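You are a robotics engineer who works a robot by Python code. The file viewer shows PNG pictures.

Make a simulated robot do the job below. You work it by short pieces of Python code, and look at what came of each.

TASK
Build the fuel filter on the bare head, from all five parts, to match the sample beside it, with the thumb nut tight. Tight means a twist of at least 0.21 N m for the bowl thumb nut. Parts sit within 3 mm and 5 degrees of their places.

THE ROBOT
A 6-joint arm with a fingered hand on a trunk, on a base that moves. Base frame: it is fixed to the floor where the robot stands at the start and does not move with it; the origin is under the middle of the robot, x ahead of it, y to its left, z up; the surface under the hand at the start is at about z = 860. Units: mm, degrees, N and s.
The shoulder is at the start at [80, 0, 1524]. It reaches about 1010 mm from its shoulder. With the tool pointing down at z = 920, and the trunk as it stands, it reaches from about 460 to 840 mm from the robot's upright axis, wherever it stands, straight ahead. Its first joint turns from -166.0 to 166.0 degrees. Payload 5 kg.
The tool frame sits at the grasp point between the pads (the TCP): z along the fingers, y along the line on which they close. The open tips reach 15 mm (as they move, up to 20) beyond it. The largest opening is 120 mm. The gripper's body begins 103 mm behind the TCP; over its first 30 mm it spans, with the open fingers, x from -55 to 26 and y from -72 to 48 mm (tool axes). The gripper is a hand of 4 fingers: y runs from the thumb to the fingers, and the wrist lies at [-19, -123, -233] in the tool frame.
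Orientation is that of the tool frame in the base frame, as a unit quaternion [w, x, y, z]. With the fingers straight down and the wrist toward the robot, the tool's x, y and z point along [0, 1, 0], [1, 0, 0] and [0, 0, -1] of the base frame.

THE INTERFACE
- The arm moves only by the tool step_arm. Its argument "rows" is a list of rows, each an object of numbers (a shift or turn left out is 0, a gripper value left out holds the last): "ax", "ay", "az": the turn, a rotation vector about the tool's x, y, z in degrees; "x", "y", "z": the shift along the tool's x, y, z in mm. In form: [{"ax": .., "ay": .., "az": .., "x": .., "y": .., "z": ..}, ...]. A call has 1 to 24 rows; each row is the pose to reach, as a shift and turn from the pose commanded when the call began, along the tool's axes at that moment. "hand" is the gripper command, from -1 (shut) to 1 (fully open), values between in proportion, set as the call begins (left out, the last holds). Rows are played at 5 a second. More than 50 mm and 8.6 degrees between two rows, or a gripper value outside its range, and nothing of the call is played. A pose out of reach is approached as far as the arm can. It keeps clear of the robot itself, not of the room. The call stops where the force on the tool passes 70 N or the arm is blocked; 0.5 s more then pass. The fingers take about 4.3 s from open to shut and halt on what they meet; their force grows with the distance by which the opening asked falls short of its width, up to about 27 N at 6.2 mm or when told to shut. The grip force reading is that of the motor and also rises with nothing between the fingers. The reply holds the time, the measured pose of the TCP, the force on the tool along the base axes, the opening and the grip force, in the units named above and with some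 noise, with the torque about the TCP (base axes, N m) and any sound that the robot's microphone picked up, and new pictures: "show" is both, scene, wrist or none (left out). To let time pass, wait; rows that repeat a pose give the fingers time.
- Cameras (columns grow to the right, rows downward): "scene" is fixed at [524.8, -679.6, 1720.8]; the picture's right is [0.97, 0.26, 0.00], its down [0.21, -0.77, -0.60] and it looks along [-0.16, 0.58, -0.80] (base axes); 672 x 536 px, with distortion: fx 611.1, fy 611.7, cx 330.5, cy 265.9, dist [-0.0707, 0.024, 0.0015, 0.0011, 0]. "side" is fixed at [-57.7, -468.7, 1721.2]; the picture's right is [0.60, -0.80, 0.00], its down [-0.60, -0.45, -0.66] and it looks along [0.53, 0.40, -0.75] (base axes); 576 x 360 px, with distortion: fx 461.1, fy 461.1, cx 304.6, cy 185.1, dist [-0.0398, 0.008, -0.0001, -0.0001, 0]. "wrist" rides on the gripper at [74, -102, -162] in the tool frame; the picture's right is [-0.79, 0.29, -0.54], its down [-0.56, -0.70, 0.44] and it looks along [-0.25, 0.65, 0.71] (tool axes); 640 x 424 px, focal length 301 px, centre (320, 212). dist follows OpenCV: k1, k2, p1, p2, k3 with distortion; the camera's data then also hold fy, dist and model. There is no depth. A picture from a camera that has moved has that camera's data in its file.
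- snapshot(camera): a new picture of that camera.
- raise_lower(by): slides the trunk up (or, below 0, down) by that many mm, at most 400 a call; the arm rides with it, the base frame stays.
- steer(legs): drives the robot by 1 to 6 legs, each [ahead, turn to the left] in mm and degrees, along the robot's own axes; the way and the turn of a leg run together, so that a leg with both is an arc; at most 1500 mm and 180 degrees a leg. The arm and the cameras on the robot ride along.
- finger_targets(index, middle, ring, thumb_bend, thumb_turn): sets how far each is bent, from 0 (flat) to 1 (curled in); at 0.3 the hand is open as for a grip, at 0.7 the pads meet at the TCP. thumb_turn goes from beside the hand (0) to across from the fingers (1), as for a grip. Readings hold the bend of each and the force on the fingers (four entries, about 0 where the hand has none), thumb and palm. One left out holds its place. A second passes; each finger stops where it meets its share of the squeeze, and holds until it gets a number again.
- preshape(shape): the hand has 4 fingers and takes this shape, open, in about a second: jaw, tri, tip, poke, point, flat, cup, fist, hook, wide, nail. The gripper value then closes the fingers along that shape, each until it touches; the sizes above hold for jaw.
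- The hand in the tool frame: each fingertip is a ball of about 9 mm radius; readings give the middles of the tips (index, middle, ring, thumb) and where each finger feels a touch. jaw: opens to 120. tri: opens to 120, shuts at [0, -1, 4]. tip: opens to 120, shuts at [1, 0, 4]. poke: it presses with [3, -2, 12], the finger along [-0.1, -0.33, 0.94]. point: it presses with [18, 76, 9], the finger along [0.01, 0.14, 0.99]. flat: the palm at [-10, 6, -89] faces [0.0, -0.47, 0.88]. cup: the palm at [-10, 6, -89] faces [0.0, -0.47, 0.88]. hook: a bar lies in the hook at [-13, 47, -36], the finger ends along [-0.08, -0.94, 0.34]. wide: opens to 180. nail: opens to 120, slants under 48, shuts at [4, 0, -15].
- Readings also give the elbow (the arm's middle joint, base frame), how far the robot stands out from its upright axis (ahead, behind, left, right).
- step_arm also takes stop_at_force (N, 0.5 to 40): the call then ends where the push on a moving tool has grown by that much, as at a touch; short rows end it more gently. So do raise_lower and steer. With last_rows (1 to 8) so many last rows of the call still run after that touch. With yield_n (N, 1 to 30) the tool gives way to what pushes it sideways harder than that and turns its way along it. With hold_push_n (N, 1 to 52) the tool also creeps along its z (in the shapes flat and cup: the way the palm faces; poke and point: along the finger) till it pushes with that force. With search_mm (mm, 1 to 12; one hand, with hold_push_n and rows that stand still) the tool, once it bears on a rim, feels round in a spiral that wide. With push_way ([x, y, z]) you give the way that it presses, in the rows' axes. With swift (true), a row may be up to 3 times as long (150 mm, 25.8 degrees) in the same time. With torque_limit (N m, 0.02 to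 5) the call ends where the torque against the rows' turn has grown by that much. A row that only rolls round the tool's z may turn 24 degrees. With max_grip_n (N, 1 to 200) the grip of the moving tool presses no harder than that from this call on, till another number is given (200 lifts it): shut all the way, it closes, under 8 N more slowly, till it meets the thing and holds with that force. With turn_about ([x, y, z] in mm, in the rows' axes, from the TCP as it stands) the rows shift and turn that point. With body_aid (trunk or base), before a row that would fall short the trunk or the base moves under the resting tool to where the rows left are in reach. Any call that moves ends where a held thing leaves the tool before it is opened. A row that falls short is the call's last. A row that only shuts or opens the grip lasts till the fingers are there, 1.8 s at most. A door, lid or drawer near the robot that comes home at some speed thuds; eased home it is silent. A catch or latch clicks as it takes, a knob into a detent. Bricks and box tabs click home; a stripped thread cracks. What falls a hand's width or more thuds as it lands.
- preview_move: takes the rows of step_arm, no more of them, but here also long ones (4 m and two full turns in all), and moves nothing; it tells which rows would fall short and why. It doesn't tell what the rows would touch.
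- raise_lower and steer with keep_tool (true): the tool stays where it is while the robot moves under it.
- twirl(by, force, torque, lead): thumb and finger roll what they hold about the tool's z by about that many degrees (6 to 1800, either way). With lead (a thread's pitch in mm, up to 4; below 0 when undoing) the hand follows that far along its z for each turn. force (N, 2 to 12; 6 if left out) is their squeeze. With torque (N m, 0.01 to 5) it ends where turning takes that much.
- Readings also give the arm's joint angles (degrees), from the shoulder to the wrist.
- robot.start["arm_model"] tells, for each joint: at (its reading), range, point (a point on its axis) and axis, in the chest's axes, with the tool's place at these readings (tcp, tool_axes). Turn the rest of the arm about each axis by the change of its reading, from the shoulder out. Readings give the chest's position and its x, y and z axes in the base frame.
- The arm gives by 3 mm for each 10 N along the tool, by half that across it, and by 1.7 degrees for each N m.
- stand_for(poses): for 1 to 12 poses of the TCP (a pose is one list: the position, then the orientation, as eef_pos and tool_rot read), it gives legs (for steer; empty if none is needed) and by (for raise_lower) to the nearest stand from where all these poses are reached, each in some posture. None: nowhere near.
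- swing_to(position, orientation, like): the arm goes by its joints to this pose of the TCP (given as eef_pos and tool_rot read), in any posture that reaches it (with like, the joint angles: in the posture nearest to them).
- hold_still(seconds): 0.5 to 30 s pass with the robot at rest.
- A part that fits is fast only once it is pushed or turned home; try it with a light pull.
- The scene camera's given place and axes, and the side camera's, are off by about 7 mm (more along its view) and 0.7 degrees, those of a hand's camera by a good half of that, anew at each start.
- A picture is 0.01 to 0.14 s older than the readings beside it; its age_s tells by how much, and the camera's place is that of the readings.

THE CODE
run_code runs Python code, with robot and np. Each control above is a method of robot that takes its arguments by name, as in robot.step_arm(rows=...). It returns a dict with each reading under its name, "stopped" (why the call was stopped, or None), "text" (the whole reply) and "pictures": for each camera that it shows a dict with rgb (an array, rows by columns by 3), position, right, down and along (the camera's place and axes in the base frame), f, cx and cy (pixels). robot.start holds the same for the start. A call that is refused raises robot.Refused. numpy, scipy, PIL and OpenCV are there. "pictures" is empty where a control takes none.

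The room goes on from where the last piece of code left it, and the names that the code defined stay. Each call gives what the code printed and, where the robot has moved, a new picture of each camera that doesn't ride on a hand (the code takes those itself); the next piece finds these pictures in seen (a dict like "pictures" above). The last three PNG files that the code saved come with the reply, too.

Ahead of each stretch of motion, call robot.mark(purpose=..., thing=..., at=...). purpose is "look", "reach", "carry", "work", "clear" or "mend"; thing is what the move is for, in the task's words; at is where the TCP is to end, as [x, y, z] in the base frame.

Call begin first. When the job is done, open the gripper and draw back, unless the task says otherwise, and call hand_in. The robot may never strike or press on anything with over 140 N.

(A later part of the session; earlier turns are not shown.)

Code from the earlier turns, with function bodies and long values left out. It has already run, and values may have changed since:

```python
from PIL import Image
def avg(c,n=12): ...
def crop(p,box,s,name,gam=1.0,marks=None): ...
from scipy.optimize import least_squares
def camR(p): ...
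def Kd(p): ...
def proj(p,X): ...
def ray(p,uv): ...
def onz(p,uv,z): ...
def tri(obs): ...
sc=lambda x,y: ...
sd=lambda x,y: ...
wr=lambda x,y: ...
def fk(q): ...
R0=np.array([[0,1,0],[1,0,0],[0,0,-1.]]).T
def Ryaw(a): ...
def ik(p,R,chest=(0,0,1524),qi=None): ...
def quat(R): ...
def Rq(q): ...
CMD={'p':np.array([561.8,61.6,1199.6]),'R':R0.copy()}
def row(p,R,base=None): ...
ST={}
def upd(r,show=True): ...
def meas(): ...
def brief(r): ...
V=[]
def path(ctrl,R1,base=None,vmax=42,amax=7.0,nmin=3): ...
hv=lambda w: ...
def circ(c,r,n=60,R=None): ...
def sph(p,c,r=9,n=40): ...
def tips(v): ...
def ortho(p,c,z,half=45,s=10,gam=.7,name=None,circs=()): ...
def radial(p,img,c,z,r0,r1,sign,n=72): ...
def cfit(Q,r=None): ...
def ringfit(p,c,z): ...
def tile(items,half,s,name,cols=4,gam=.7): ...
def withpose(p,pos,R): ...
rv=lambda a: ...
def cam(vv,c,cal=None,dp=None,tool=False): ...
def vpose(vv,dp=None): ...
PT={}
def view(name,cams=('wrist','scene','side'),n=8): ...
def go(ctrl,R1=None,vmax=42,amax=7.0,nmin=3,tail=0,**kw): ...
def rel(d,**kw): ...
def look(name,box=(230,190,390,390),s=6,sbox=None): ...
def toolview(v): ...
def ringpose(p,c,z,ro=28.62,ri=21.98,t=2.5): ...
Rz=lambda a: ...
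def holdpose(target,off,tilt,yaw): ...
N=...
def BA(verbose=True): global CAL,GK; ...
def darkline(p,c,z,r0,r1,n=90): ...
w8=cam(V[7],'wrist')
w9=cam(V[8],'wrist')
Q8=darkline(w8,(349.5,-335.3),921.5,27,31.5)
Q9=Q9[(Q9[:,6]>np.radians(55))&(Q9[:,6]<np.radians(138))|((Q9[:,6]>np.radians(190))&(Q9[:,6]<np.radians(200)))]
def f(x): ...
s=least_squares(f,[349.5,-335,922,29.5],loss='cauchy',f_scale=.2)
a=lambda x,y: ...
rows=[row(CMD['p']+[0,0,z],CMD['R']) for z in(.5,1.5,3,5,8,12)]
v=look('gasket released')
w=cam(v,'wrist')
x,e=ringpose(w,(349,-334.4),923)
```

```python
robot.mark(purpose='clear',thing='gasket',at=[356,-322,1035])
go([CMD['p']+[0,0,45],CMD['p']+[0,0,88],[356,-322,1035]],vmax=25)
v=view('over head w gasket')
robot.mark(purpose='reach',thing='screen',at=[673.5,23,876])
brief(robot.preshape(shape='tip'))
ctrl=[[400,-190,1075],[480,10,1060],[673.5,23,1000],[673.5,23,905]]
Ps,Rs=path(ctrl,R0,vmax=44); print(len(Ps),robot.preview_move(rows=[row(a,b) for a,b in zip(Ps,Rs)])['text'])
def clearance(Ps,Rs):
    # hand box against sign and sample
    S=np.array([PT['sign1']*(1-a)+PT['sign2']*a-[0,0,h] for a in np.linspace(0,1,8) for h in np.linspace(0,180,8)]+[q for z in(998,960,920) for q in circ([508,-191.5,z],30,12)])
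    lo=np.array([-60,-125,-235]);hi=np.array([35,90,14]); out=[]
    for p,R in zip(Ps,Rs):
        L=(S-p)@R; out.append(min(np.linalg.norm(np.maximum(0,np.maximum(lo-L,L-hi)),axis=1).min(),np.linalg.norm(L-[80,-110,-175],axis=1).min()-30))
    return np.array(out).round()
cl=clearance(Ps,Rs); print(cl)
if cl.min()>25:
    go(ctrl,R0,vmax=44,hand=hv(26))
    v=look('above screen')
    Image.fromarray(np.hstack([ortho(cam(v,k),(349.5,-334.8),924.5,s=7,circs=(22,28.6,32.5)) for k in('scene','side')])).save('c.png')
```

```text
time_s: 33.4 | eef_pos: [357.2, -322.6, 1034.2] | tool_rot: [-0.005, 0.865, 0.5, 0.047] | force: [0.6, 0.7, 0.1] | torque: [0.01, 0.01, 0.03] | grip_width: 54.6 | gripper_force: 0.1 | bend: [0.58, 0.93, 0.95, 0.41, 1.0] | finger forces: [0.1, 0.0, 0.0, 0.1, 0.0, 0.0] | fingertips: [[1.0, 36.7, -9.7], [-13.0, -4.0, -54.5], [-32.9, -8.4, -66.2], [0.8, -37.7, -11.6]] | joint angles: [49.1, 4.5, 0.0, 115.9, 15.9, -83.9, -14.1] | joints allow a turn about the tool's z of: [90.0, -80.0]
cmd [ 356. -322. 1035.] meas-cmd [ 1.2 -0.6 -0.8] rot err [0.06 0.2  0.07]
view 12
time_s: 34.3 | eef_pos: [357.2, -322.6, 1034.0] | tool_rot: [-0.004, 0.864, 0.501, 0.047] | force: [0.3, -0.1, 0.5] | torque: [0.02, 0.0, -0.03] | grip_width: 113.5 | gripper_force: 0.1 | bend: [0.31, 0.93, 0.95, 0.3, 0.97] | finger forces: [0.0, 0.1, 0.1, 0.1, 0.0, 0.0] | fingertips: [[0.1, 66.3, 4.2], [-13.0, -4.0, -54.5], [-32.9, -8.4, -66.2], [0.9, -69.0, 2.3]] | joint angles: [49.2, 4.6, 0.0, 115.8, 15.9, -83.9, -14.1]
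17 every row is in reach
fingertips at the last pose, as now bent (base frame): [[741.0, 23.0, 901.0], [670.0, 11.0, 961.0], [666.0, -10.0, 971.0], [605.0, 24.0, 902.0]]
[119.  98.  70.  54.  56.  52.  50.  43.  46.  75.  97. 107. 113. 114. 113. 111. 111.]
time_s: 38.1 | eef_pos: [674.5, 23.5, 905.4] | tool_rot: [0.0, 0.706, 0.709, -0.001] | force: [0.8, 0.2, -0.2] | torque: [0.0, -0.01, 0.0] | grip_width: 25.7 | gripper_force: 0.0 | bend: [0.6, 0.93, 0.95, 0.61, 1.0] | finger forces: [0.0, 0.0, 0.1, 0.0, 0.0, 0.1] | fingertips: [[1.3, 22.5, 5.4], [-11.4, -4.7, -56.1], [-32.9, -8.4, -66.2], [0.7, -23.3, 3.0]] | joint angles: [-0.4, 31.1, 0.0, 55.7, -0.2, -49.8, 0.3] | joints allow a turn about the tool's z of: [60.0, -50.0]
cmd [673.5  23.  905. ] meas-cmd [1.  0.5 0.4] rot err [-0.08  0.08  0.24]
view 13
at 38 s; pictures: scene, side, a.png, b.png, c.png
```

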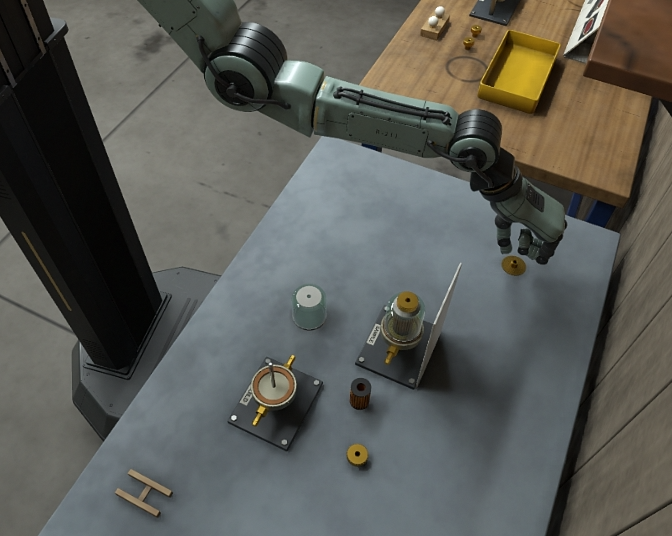

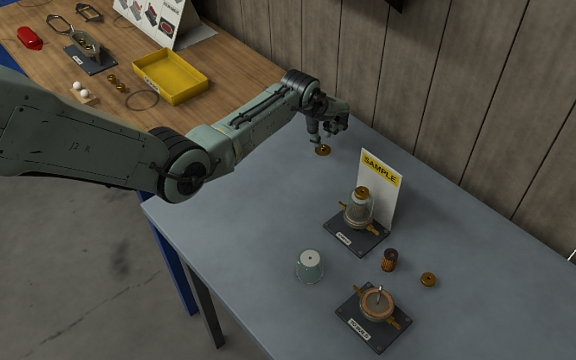

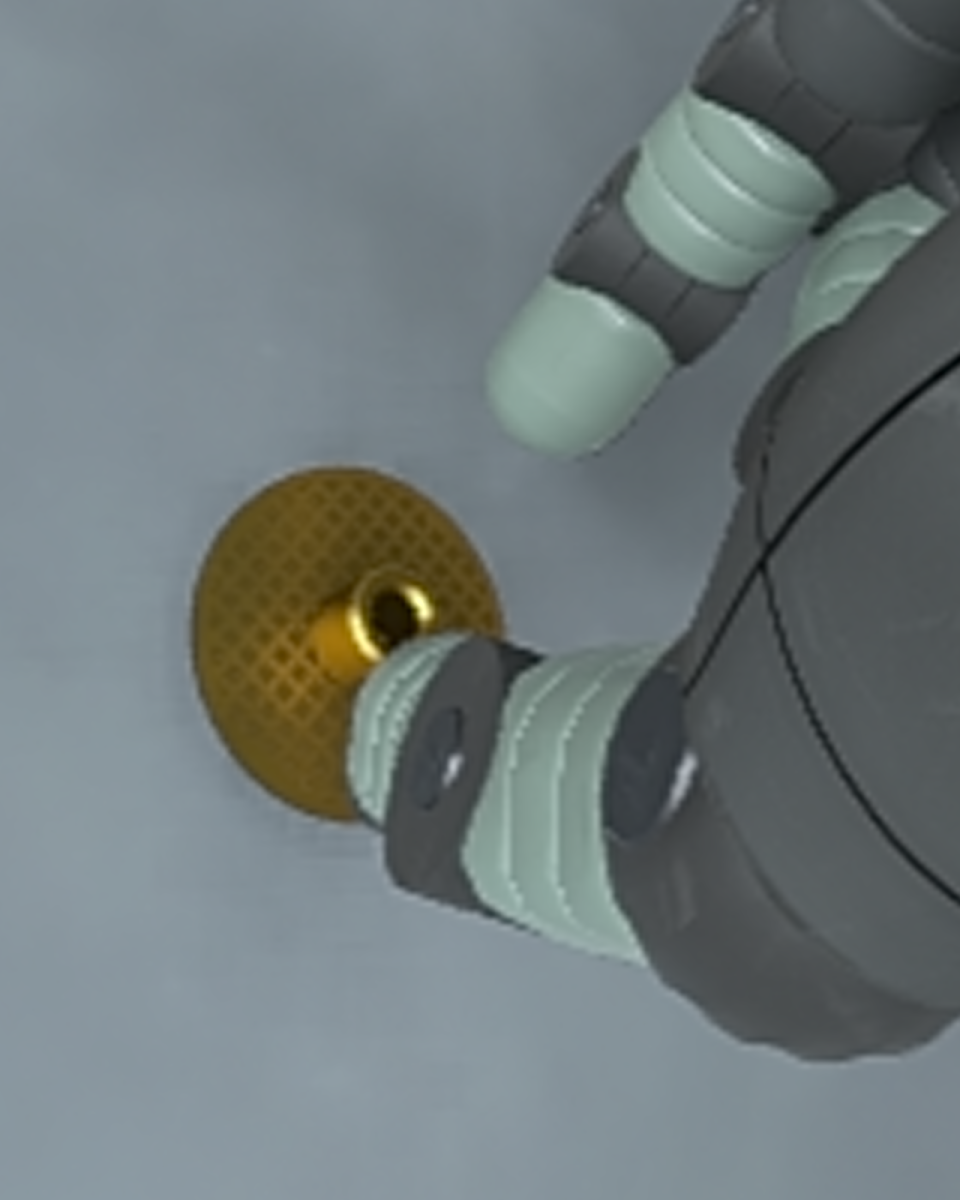

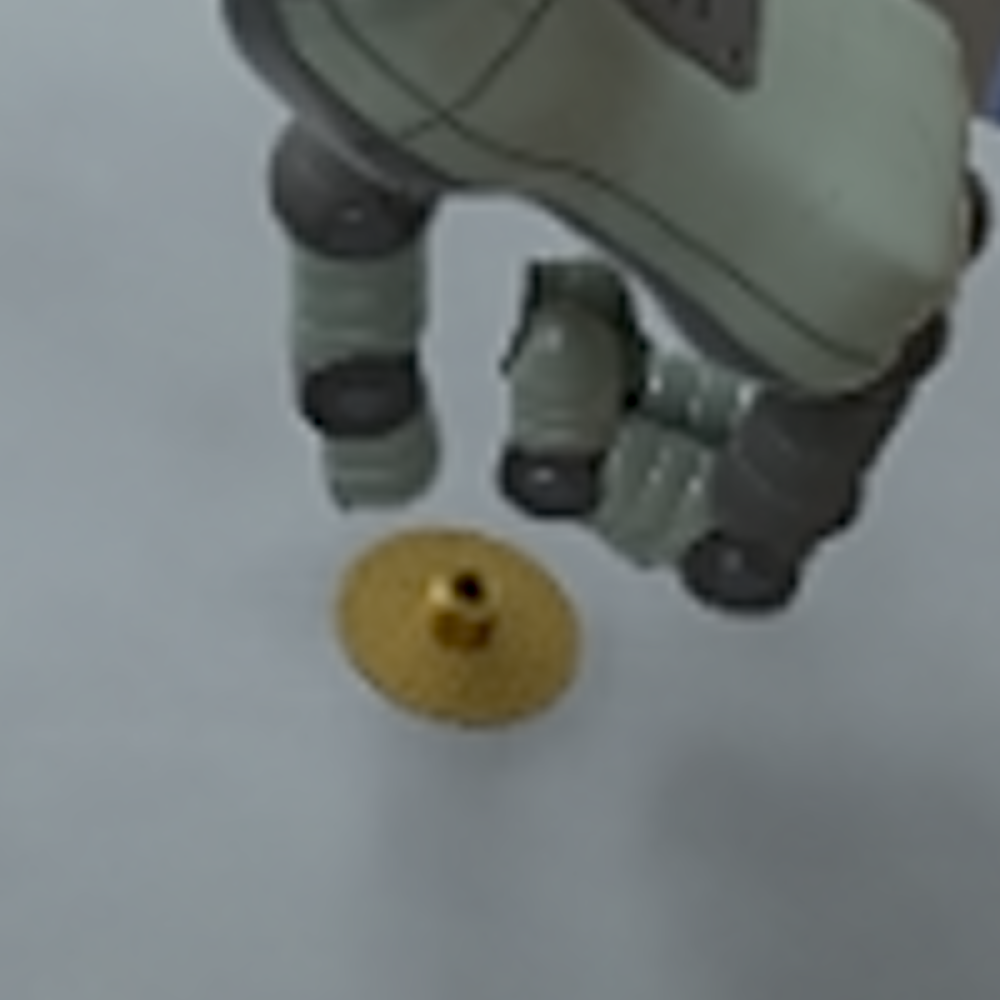

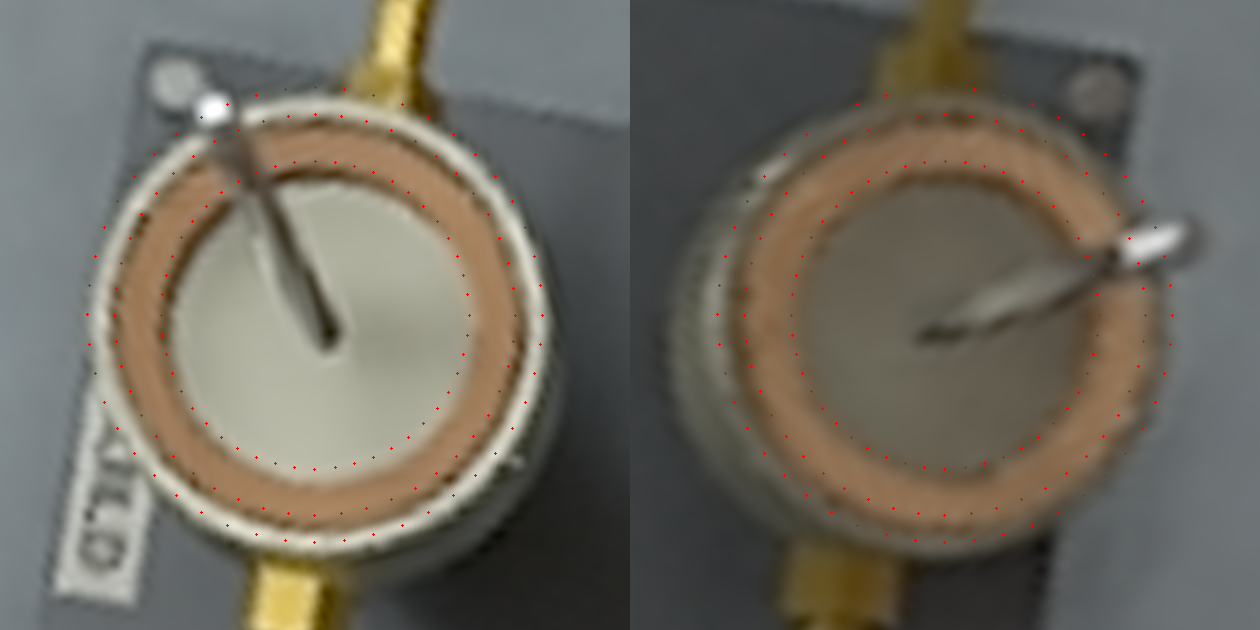

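```python
w=cam(v,'wrist'); img=w['f32'][...,0]-w['f32'][...,2]
for z in(861,862,863):
    Q=radial(w,img,(673.5,23.5),z,17,25,-1); print(z,cfit(Q))
c=cfit(radial(w,img,(673.5,23.5),862,17,25,-1))[0]
top=a(391,614)
for z in(871,872,873,874,875): print(onz(w,top,z))
ortho(w,onz(w,top,873)[0],873,half=15,s=30,name='a.png',circs=(3,5.5))
crop(V[11]['wrist'],(0,0,640,424),2,'b.png',.8)
```

```text
861 (array([673.88,  21.42,  21.78]), np.float64(0.09642748724684935))
862 (array([673.4 ,  21.77,  21.68]), np.float64(0.10135107146838251))
863 (array([672.92,  22.1 ,  21.6 ]), np.float64(0.0987783657409711))
[[673.93  22.4  871.  ]]
[[673.43  22.79 872.  ]]
[[672.93  23.17 873.  ]]
[[672.43  23.56 874.  ]]
[[671.92  23.94 875.  ]]
at 38 s; pictures: a.png, b.png
```

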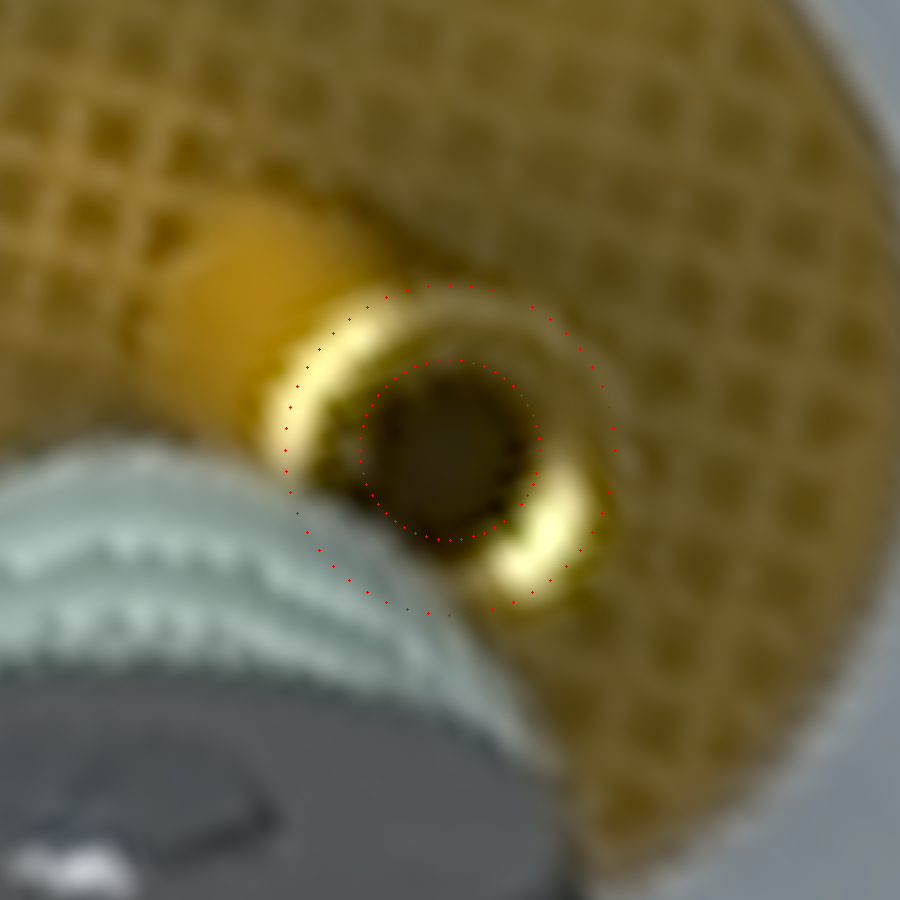

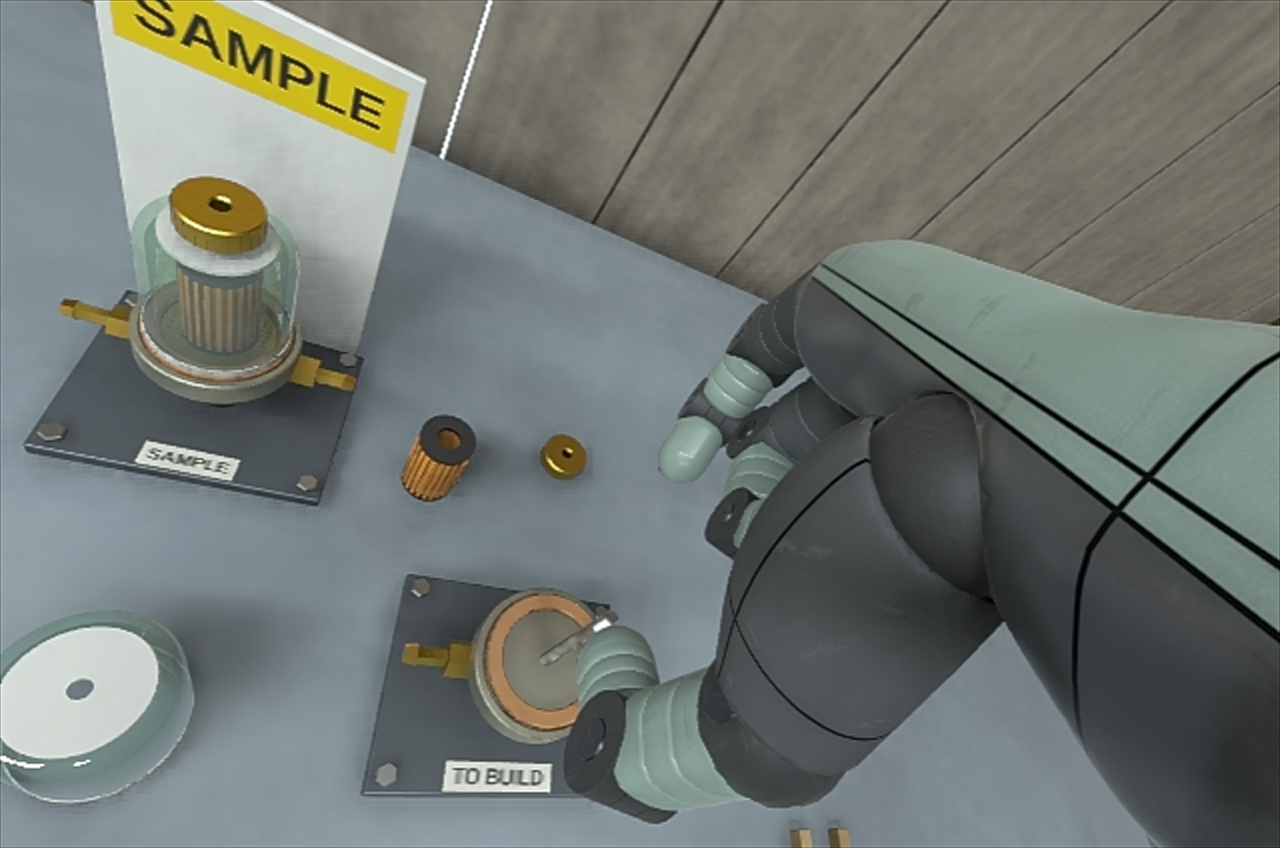

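```python
r=go([[673.7,21,890],[673.7,21,876.8]],vmax=5,stop_at_force=2.5,hand=hv(19))
v=look('at screen'); w=cam(v,'wrist'); img=w['f32'][...,0]-w['f32'][...,2]
print(cfit(radial(w,img,(673.5,22),862,17,25,-1)))
```

```text
time_s: 40.5 | eef_pos: [674.8, 21.0, 877.6] | tool_rot: [0.0, 0.706, 0.709, 0.0] | force: [0.2, -0.3, 0.1] | torque: [0.01, 0.02, 0.02] | grip_width: 17.9 | gripper_force: 0.2 | bend: [0.63, 0.93, 0.95, 0.65, 1.0] | finger forces: [0.3, 0.1, 0.0, 0.0, 0.1, 0.0] | fingertips: [[2.5, 18.9, 5.0], [-12.3, -4.1, -54.1], [-33.0, -7.4, -65.0], [0.2, -20.1, 3.8]] | joint angles: [-0.1, 32.5, 0.0, 48.5, 0.1, -44.0, -0.1] | joints allow a turn about the tool's z of: [50.0, -40.0]
cmd [673.7  21.  876.8] meas-cmd [1.1 0.  0.8] rot err [0.   0.   0.24]
view 14
(array([672.42,  23.38,  21.63]), np.float64(0.19142462436669305))
at 40 s; pictures: scene, side, a.png, b.png, c.png
```

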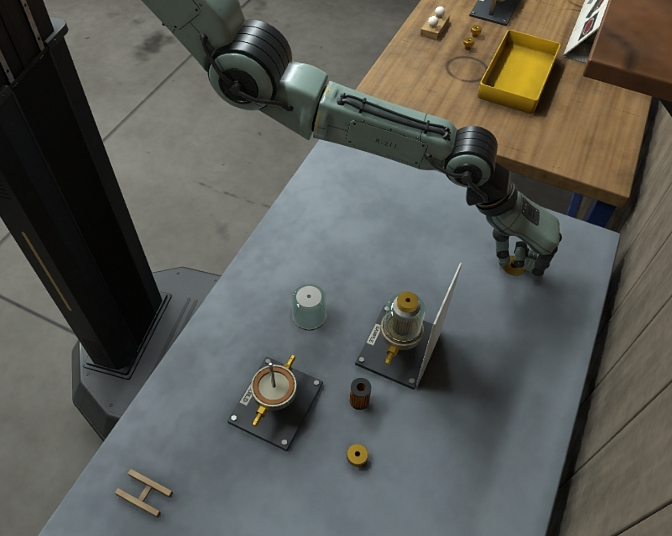

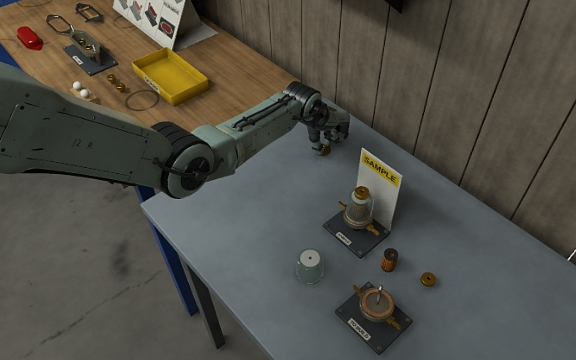

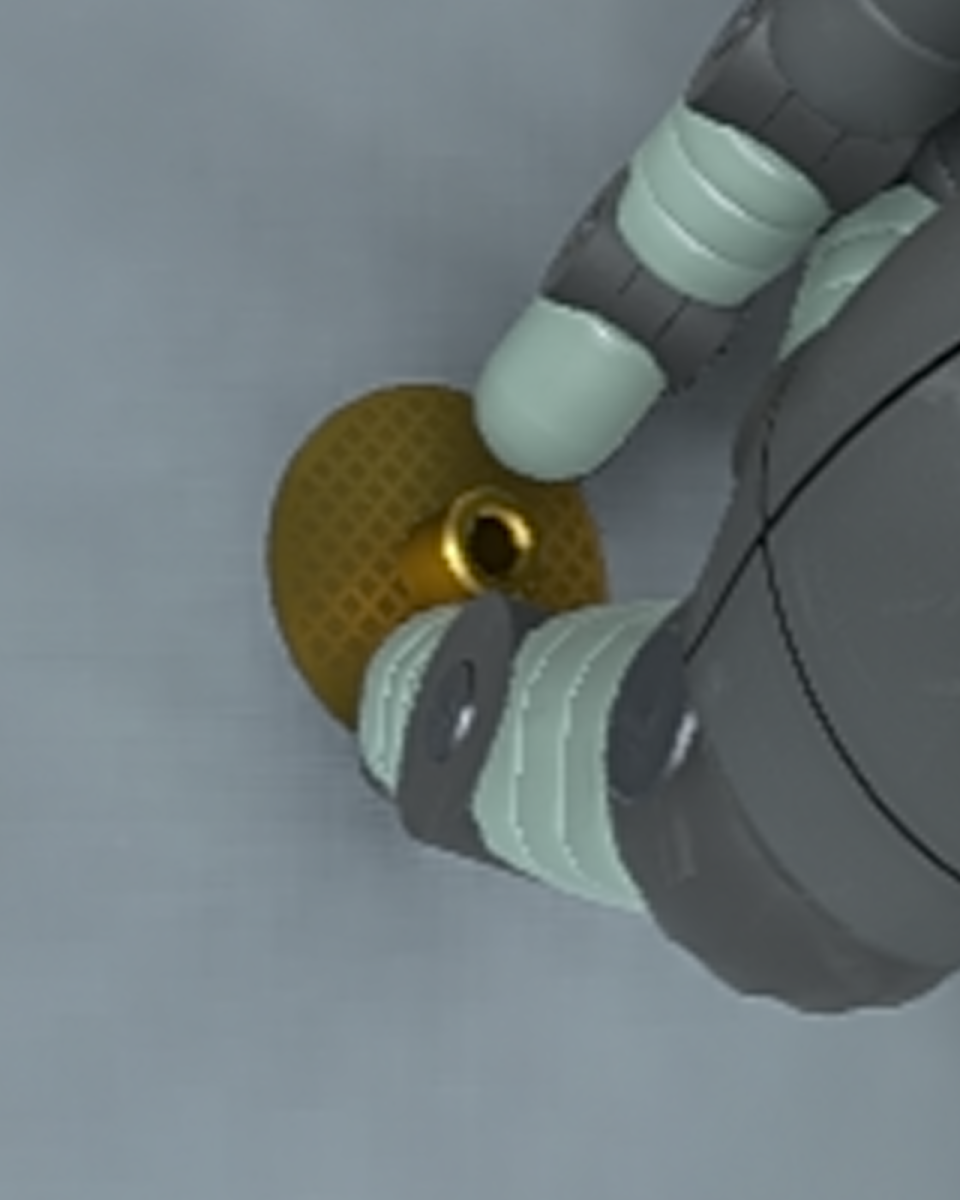

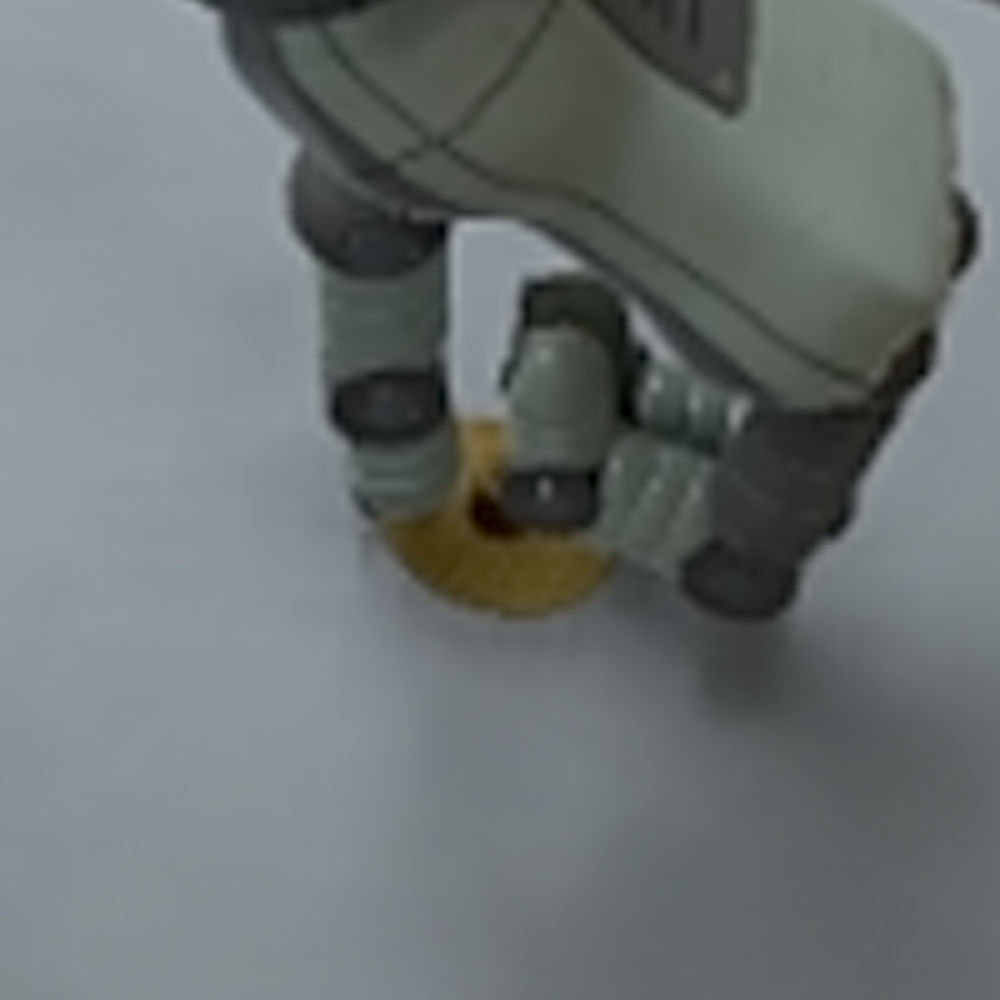

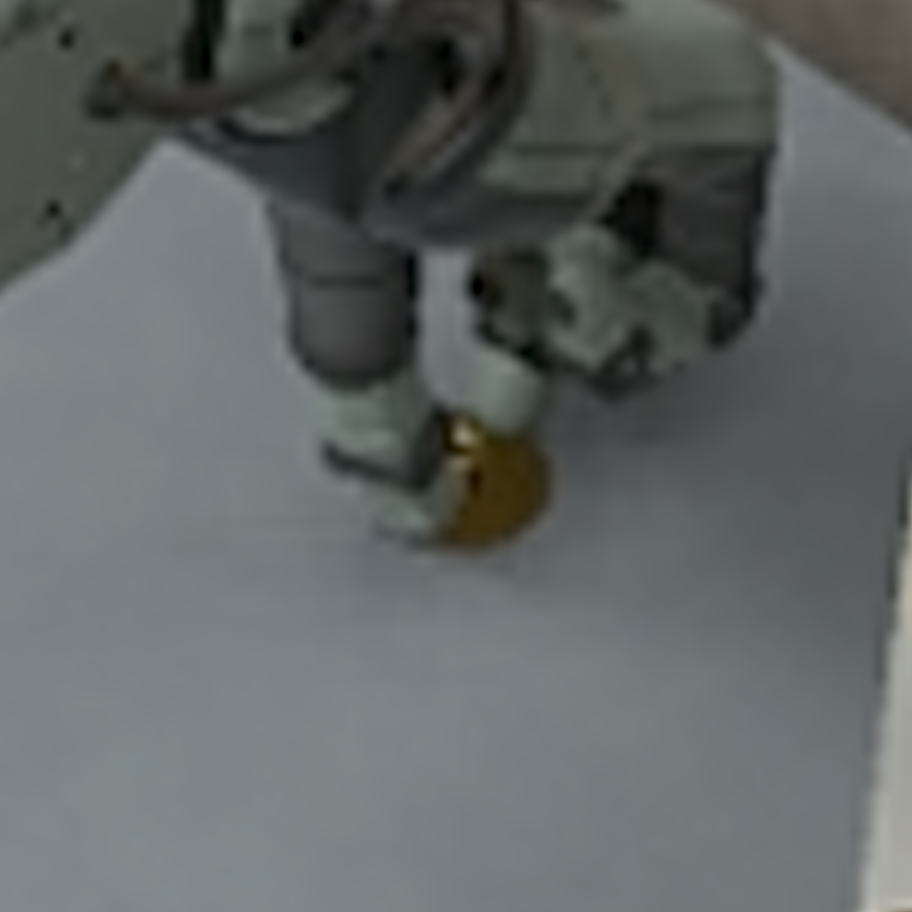

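```python
r=rel([0,.3,-3],vmax=.8,stop_at_force=1.5)
v=look('at screen touch'); w=cam(v,'wrist'); img=w['f32'][...,0]-w['f32'][...,2]
for z in(860,861,862): print(cfit(radial(w,img,(673.5,22),z,17,25,-1)))
```

```text
time_s: 41.8 | eef_pos: [674.8, 20.7, 877.2] | tool_rot: [0.0, 0.706, 0.709, 0.0] | force: [1.2, -0.4, 0.8] | torque: [0.02, -0.02, -0.03] | grip_width: 18.3 | gripper_force: 0.0 | bend: [0.63, 0.93, 0.95, 0.65, 1.0] | finger forces: [0.6, 0.0, 0.1, 0.0, 0.0, 0.0] | fingertips: [[1.5, 19.3, 5.5], [-12.3, -4.1, -54.1], [-33.0, -7.4, -65.0], [0.2, -20.1, 3.8]] | touch: [[2.1, 19.8, 15.3], -, -, -] | joint angles: [-0.1, 32.3, 0.0, 48.7, 0.1, -44.0, -0.1] | joints allow a turn about the tool's z of: [50.0, -40.0] | stopped in row 4: the force on the tool changed by as much as was asked; the commanded pose now lies on the row's line, as far along as the tool got
STOP
cmd [673.7  21.  876.8] meas-cmd [ 1.1 -0.3  0.4] rot err [0.   0.   0.24]
view 15
(array([673.68,  22.24,  21.91]), np.float64(0.17764354548442363))
(array([673.12,  22.65,  21.79]), np.float64(0.17713606551138383))
(array([672.6 ,  23.13,  21.61]), np.float64(0.20347875510462465))
at 42 s; pictures: scene, side, a.png, b.png, c.png
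```

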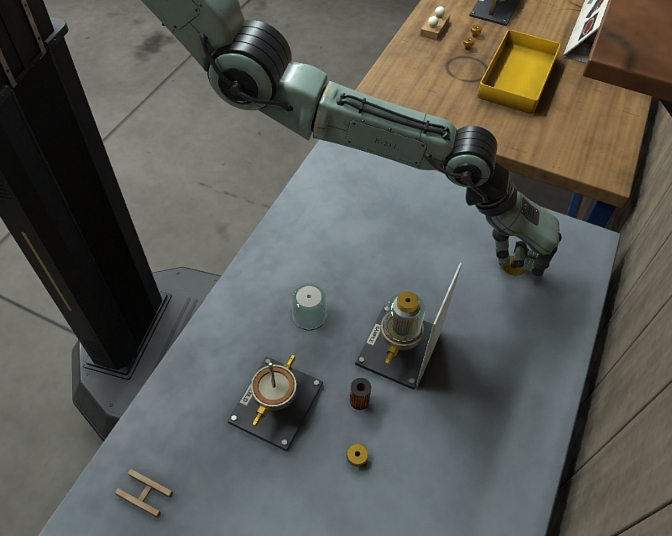

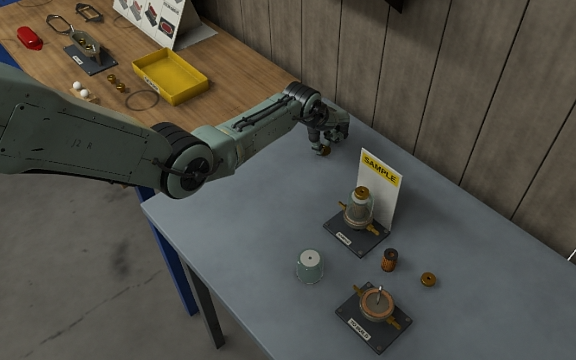

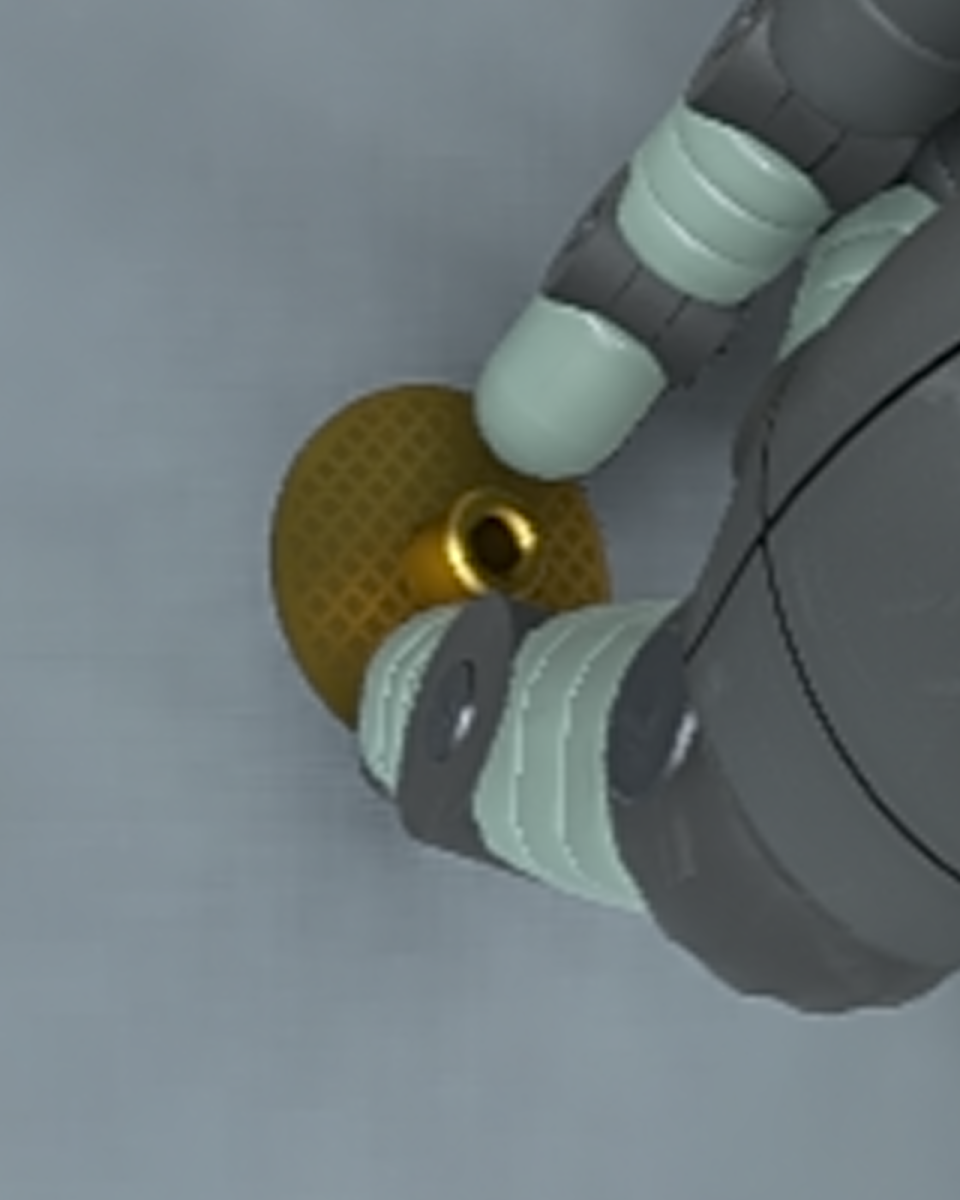

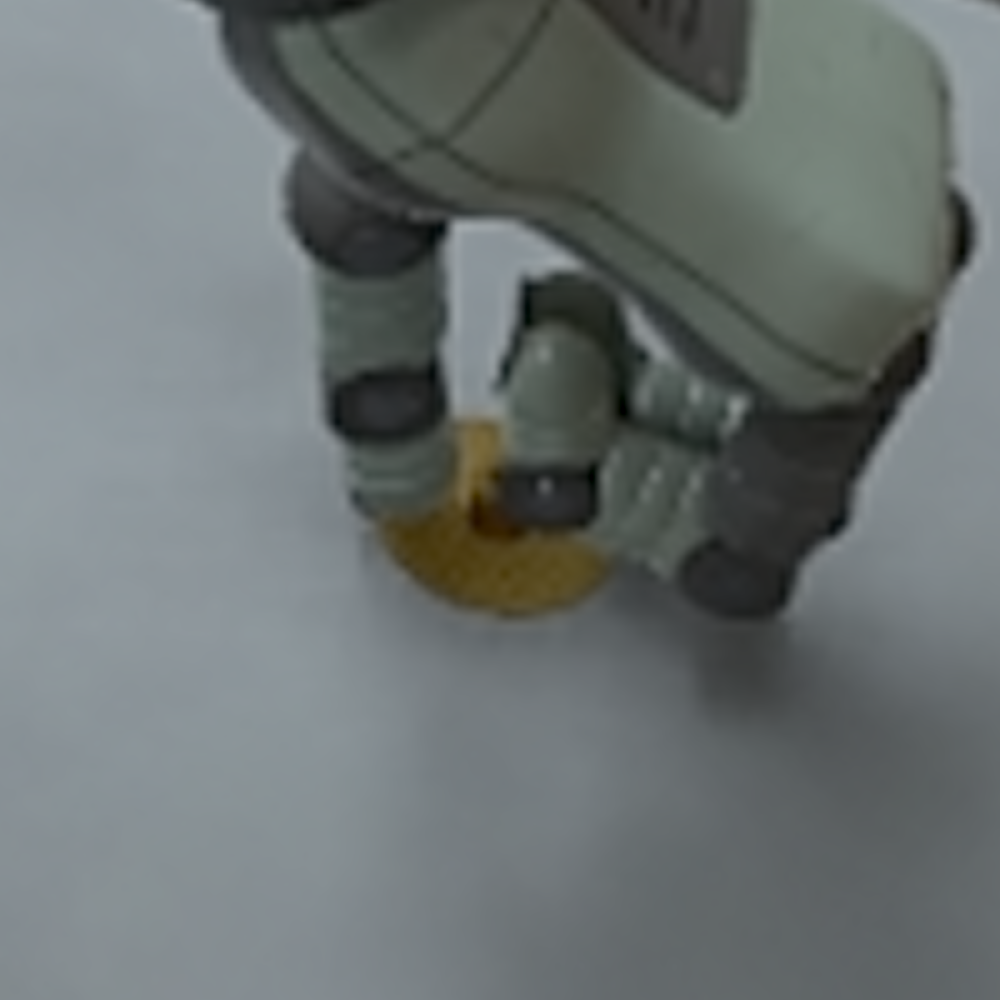

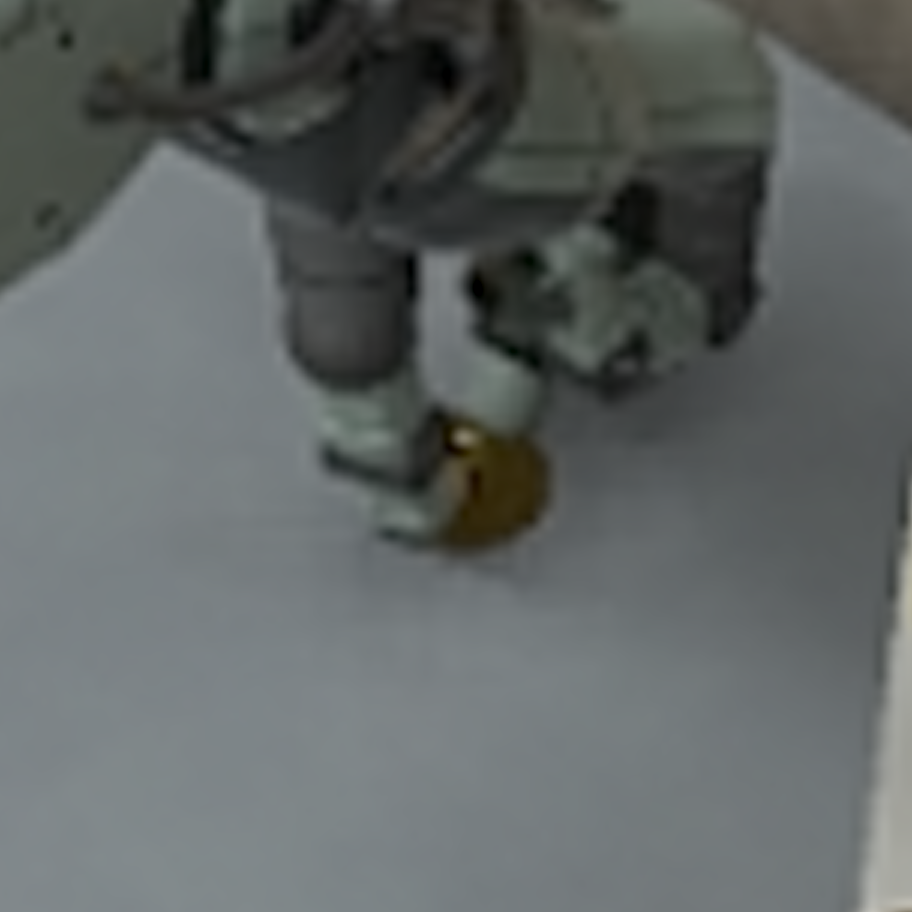

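```python
rel([-.4,.5,0],nmin=1,tail=4,hand=-1,max_grip_n=6)
v=look('screen shut')
if 8<ST['grip_width']<14:
    robot.mark(purpose='carry',thing='screen',at=[349,-336,938])
    rel([0,0,30],vmax=8)
    v=look('screen lifted')
def discpose(p,c,z,r,img,r0,r1,sign=-1,fixz=False,keep=.5,ang=None):
    Q=radial(p,img,c,z,r0,r1,sign,n=120); Q=Q[Q[:,5]>keep*np.percentile(Q[:,5],75)]
    if ang is not None: Q=Q[((np.degrees(Q[:,6])-ang[0])%360)<((ang[1]-ang[0])%360)]
    def f(x):
        R=rv([x[3],x[4],0]); o=R.T@(p['position']-x[:3]); d=ray(p,Q[:,3:5])@R
        return np.r_[np.linalg.norm((o-d*(o[2]/d[:,2])[:,None])[:,:2],axis=1)-r]
    g=(lambda x:f(np.r_[x[:2],z,x[3:]])) if fixz else f
    s=least_squares(g,[c[0],c[1],z,0,0],loss='cauchy',f_scale=.2); return s.x,np.median(np.abs(s.fun)).round(2),len(Q)
for u in V[-3:]:
    t=toolview(u); img=t['f32'][...,0]-t['f32'][...,2]; print(discpose(t,(-.5,1.5),-15.3,21.7,img,18,25),discpose(t,(-.5,1.5),-15.3,21.7,img,18,25,fixz=True))
```

```text
time_s: 43.7 | eef_pos: [673.4, 21.8, 877.8] | tool_rot: [0.0, 0.706, 0.709, 0.0] | force: [0.2, -0.8, 0.8] | mean force: [-0.02, -0.2, 1.2] | torque: [0.02, -0.02, 0.0] | grip_width: 11.8 | gripper_force: 2.5 | bend: [0.68, 0.97, 0.99, 0.66, 1.0] | finger forces: [2.3, 0.0, 0.0, 0.0, 2.0, 0.0] | fingertips: [[1.3, 12.2, 5.9], [-11.8, -4.5, -62.8], [-33.7, -6.5, -73.7], [0.6, -14.5, 2.7]] | touch: [[4.2, 6.7, 7.2], -, -, [0.7, -7.0, 6.6]] | joint angles: [-0.2, 32.1, 0.0, 49.2, 0.0, -44.3, 0.0] | joints allow a turn about the tool's z of: [50.0, -40.0]
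cmd [673.3  21.5 876.8] meas-cmd [0.1 0.3 1. ] rot err [0.   0.   0.24]
view 16
time_s: 44.9 | eef_pos: [674.5, 20.5, 896.3] | tool_rot: [0.0, 0.706, 0.709, 0.0] | force: [0.2, -0.3, -0.6] | torque: [-0.01, 0.02, 0.05] | grip_width: 5.1 | gripper_force: 0.0 | bend: [0.68, 0.93, 0.95, 0.67, 1.0] | finger forces: [0.0, 0.0, 0.1, 0.1, 0.0, 0.1] | fingertips: [[1.6, 10.7, 5.1], [-10.7, -4.3, -55.5], [-33.7, -7.9, -64.6], [-0.1, -13.2, 3.0]] | joint angles: [-0.2, 31.2, 0.0, 53.9, 0.0, -48.1, 0.1] | joints allow a turn about the tool's z of: [60.0, -40.0] | stopped in row 5: the held thing left the tool; the commanded pose is now the measured one
STOP
cmd [673.3   21.5  896.31] meas-cmd [ 1.2  -1.   -0.01] rot err [0.   0.   0.24]
view 17
(array([  0.06,   1.36, -16.82,  -0.  ,  -1.63]), np.float64(0.04), 63) (array([ -0.86,   1.85, -22.02,   0.48,  -0.89]), np.float64(0.04), 63)
(array([ -0.8 ,   1.89, -16.79,   0.09,  -1.26]), np.float64(0.05), 61) (array([-1.67,  2.37, -8.8 ,  0.36, -0.31]), np.float64(0.06), 61)
(array([-79.57,  61.58, 166.91, -69.74,  38.42]), np.float64(0.0), 45) (array([  -5.43,    2.17, -949.35,    2.98,   18.94]), np.float64(1.08), 45)
at 45 s; pictures: scene, side, a.png, b.png, c.png
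```

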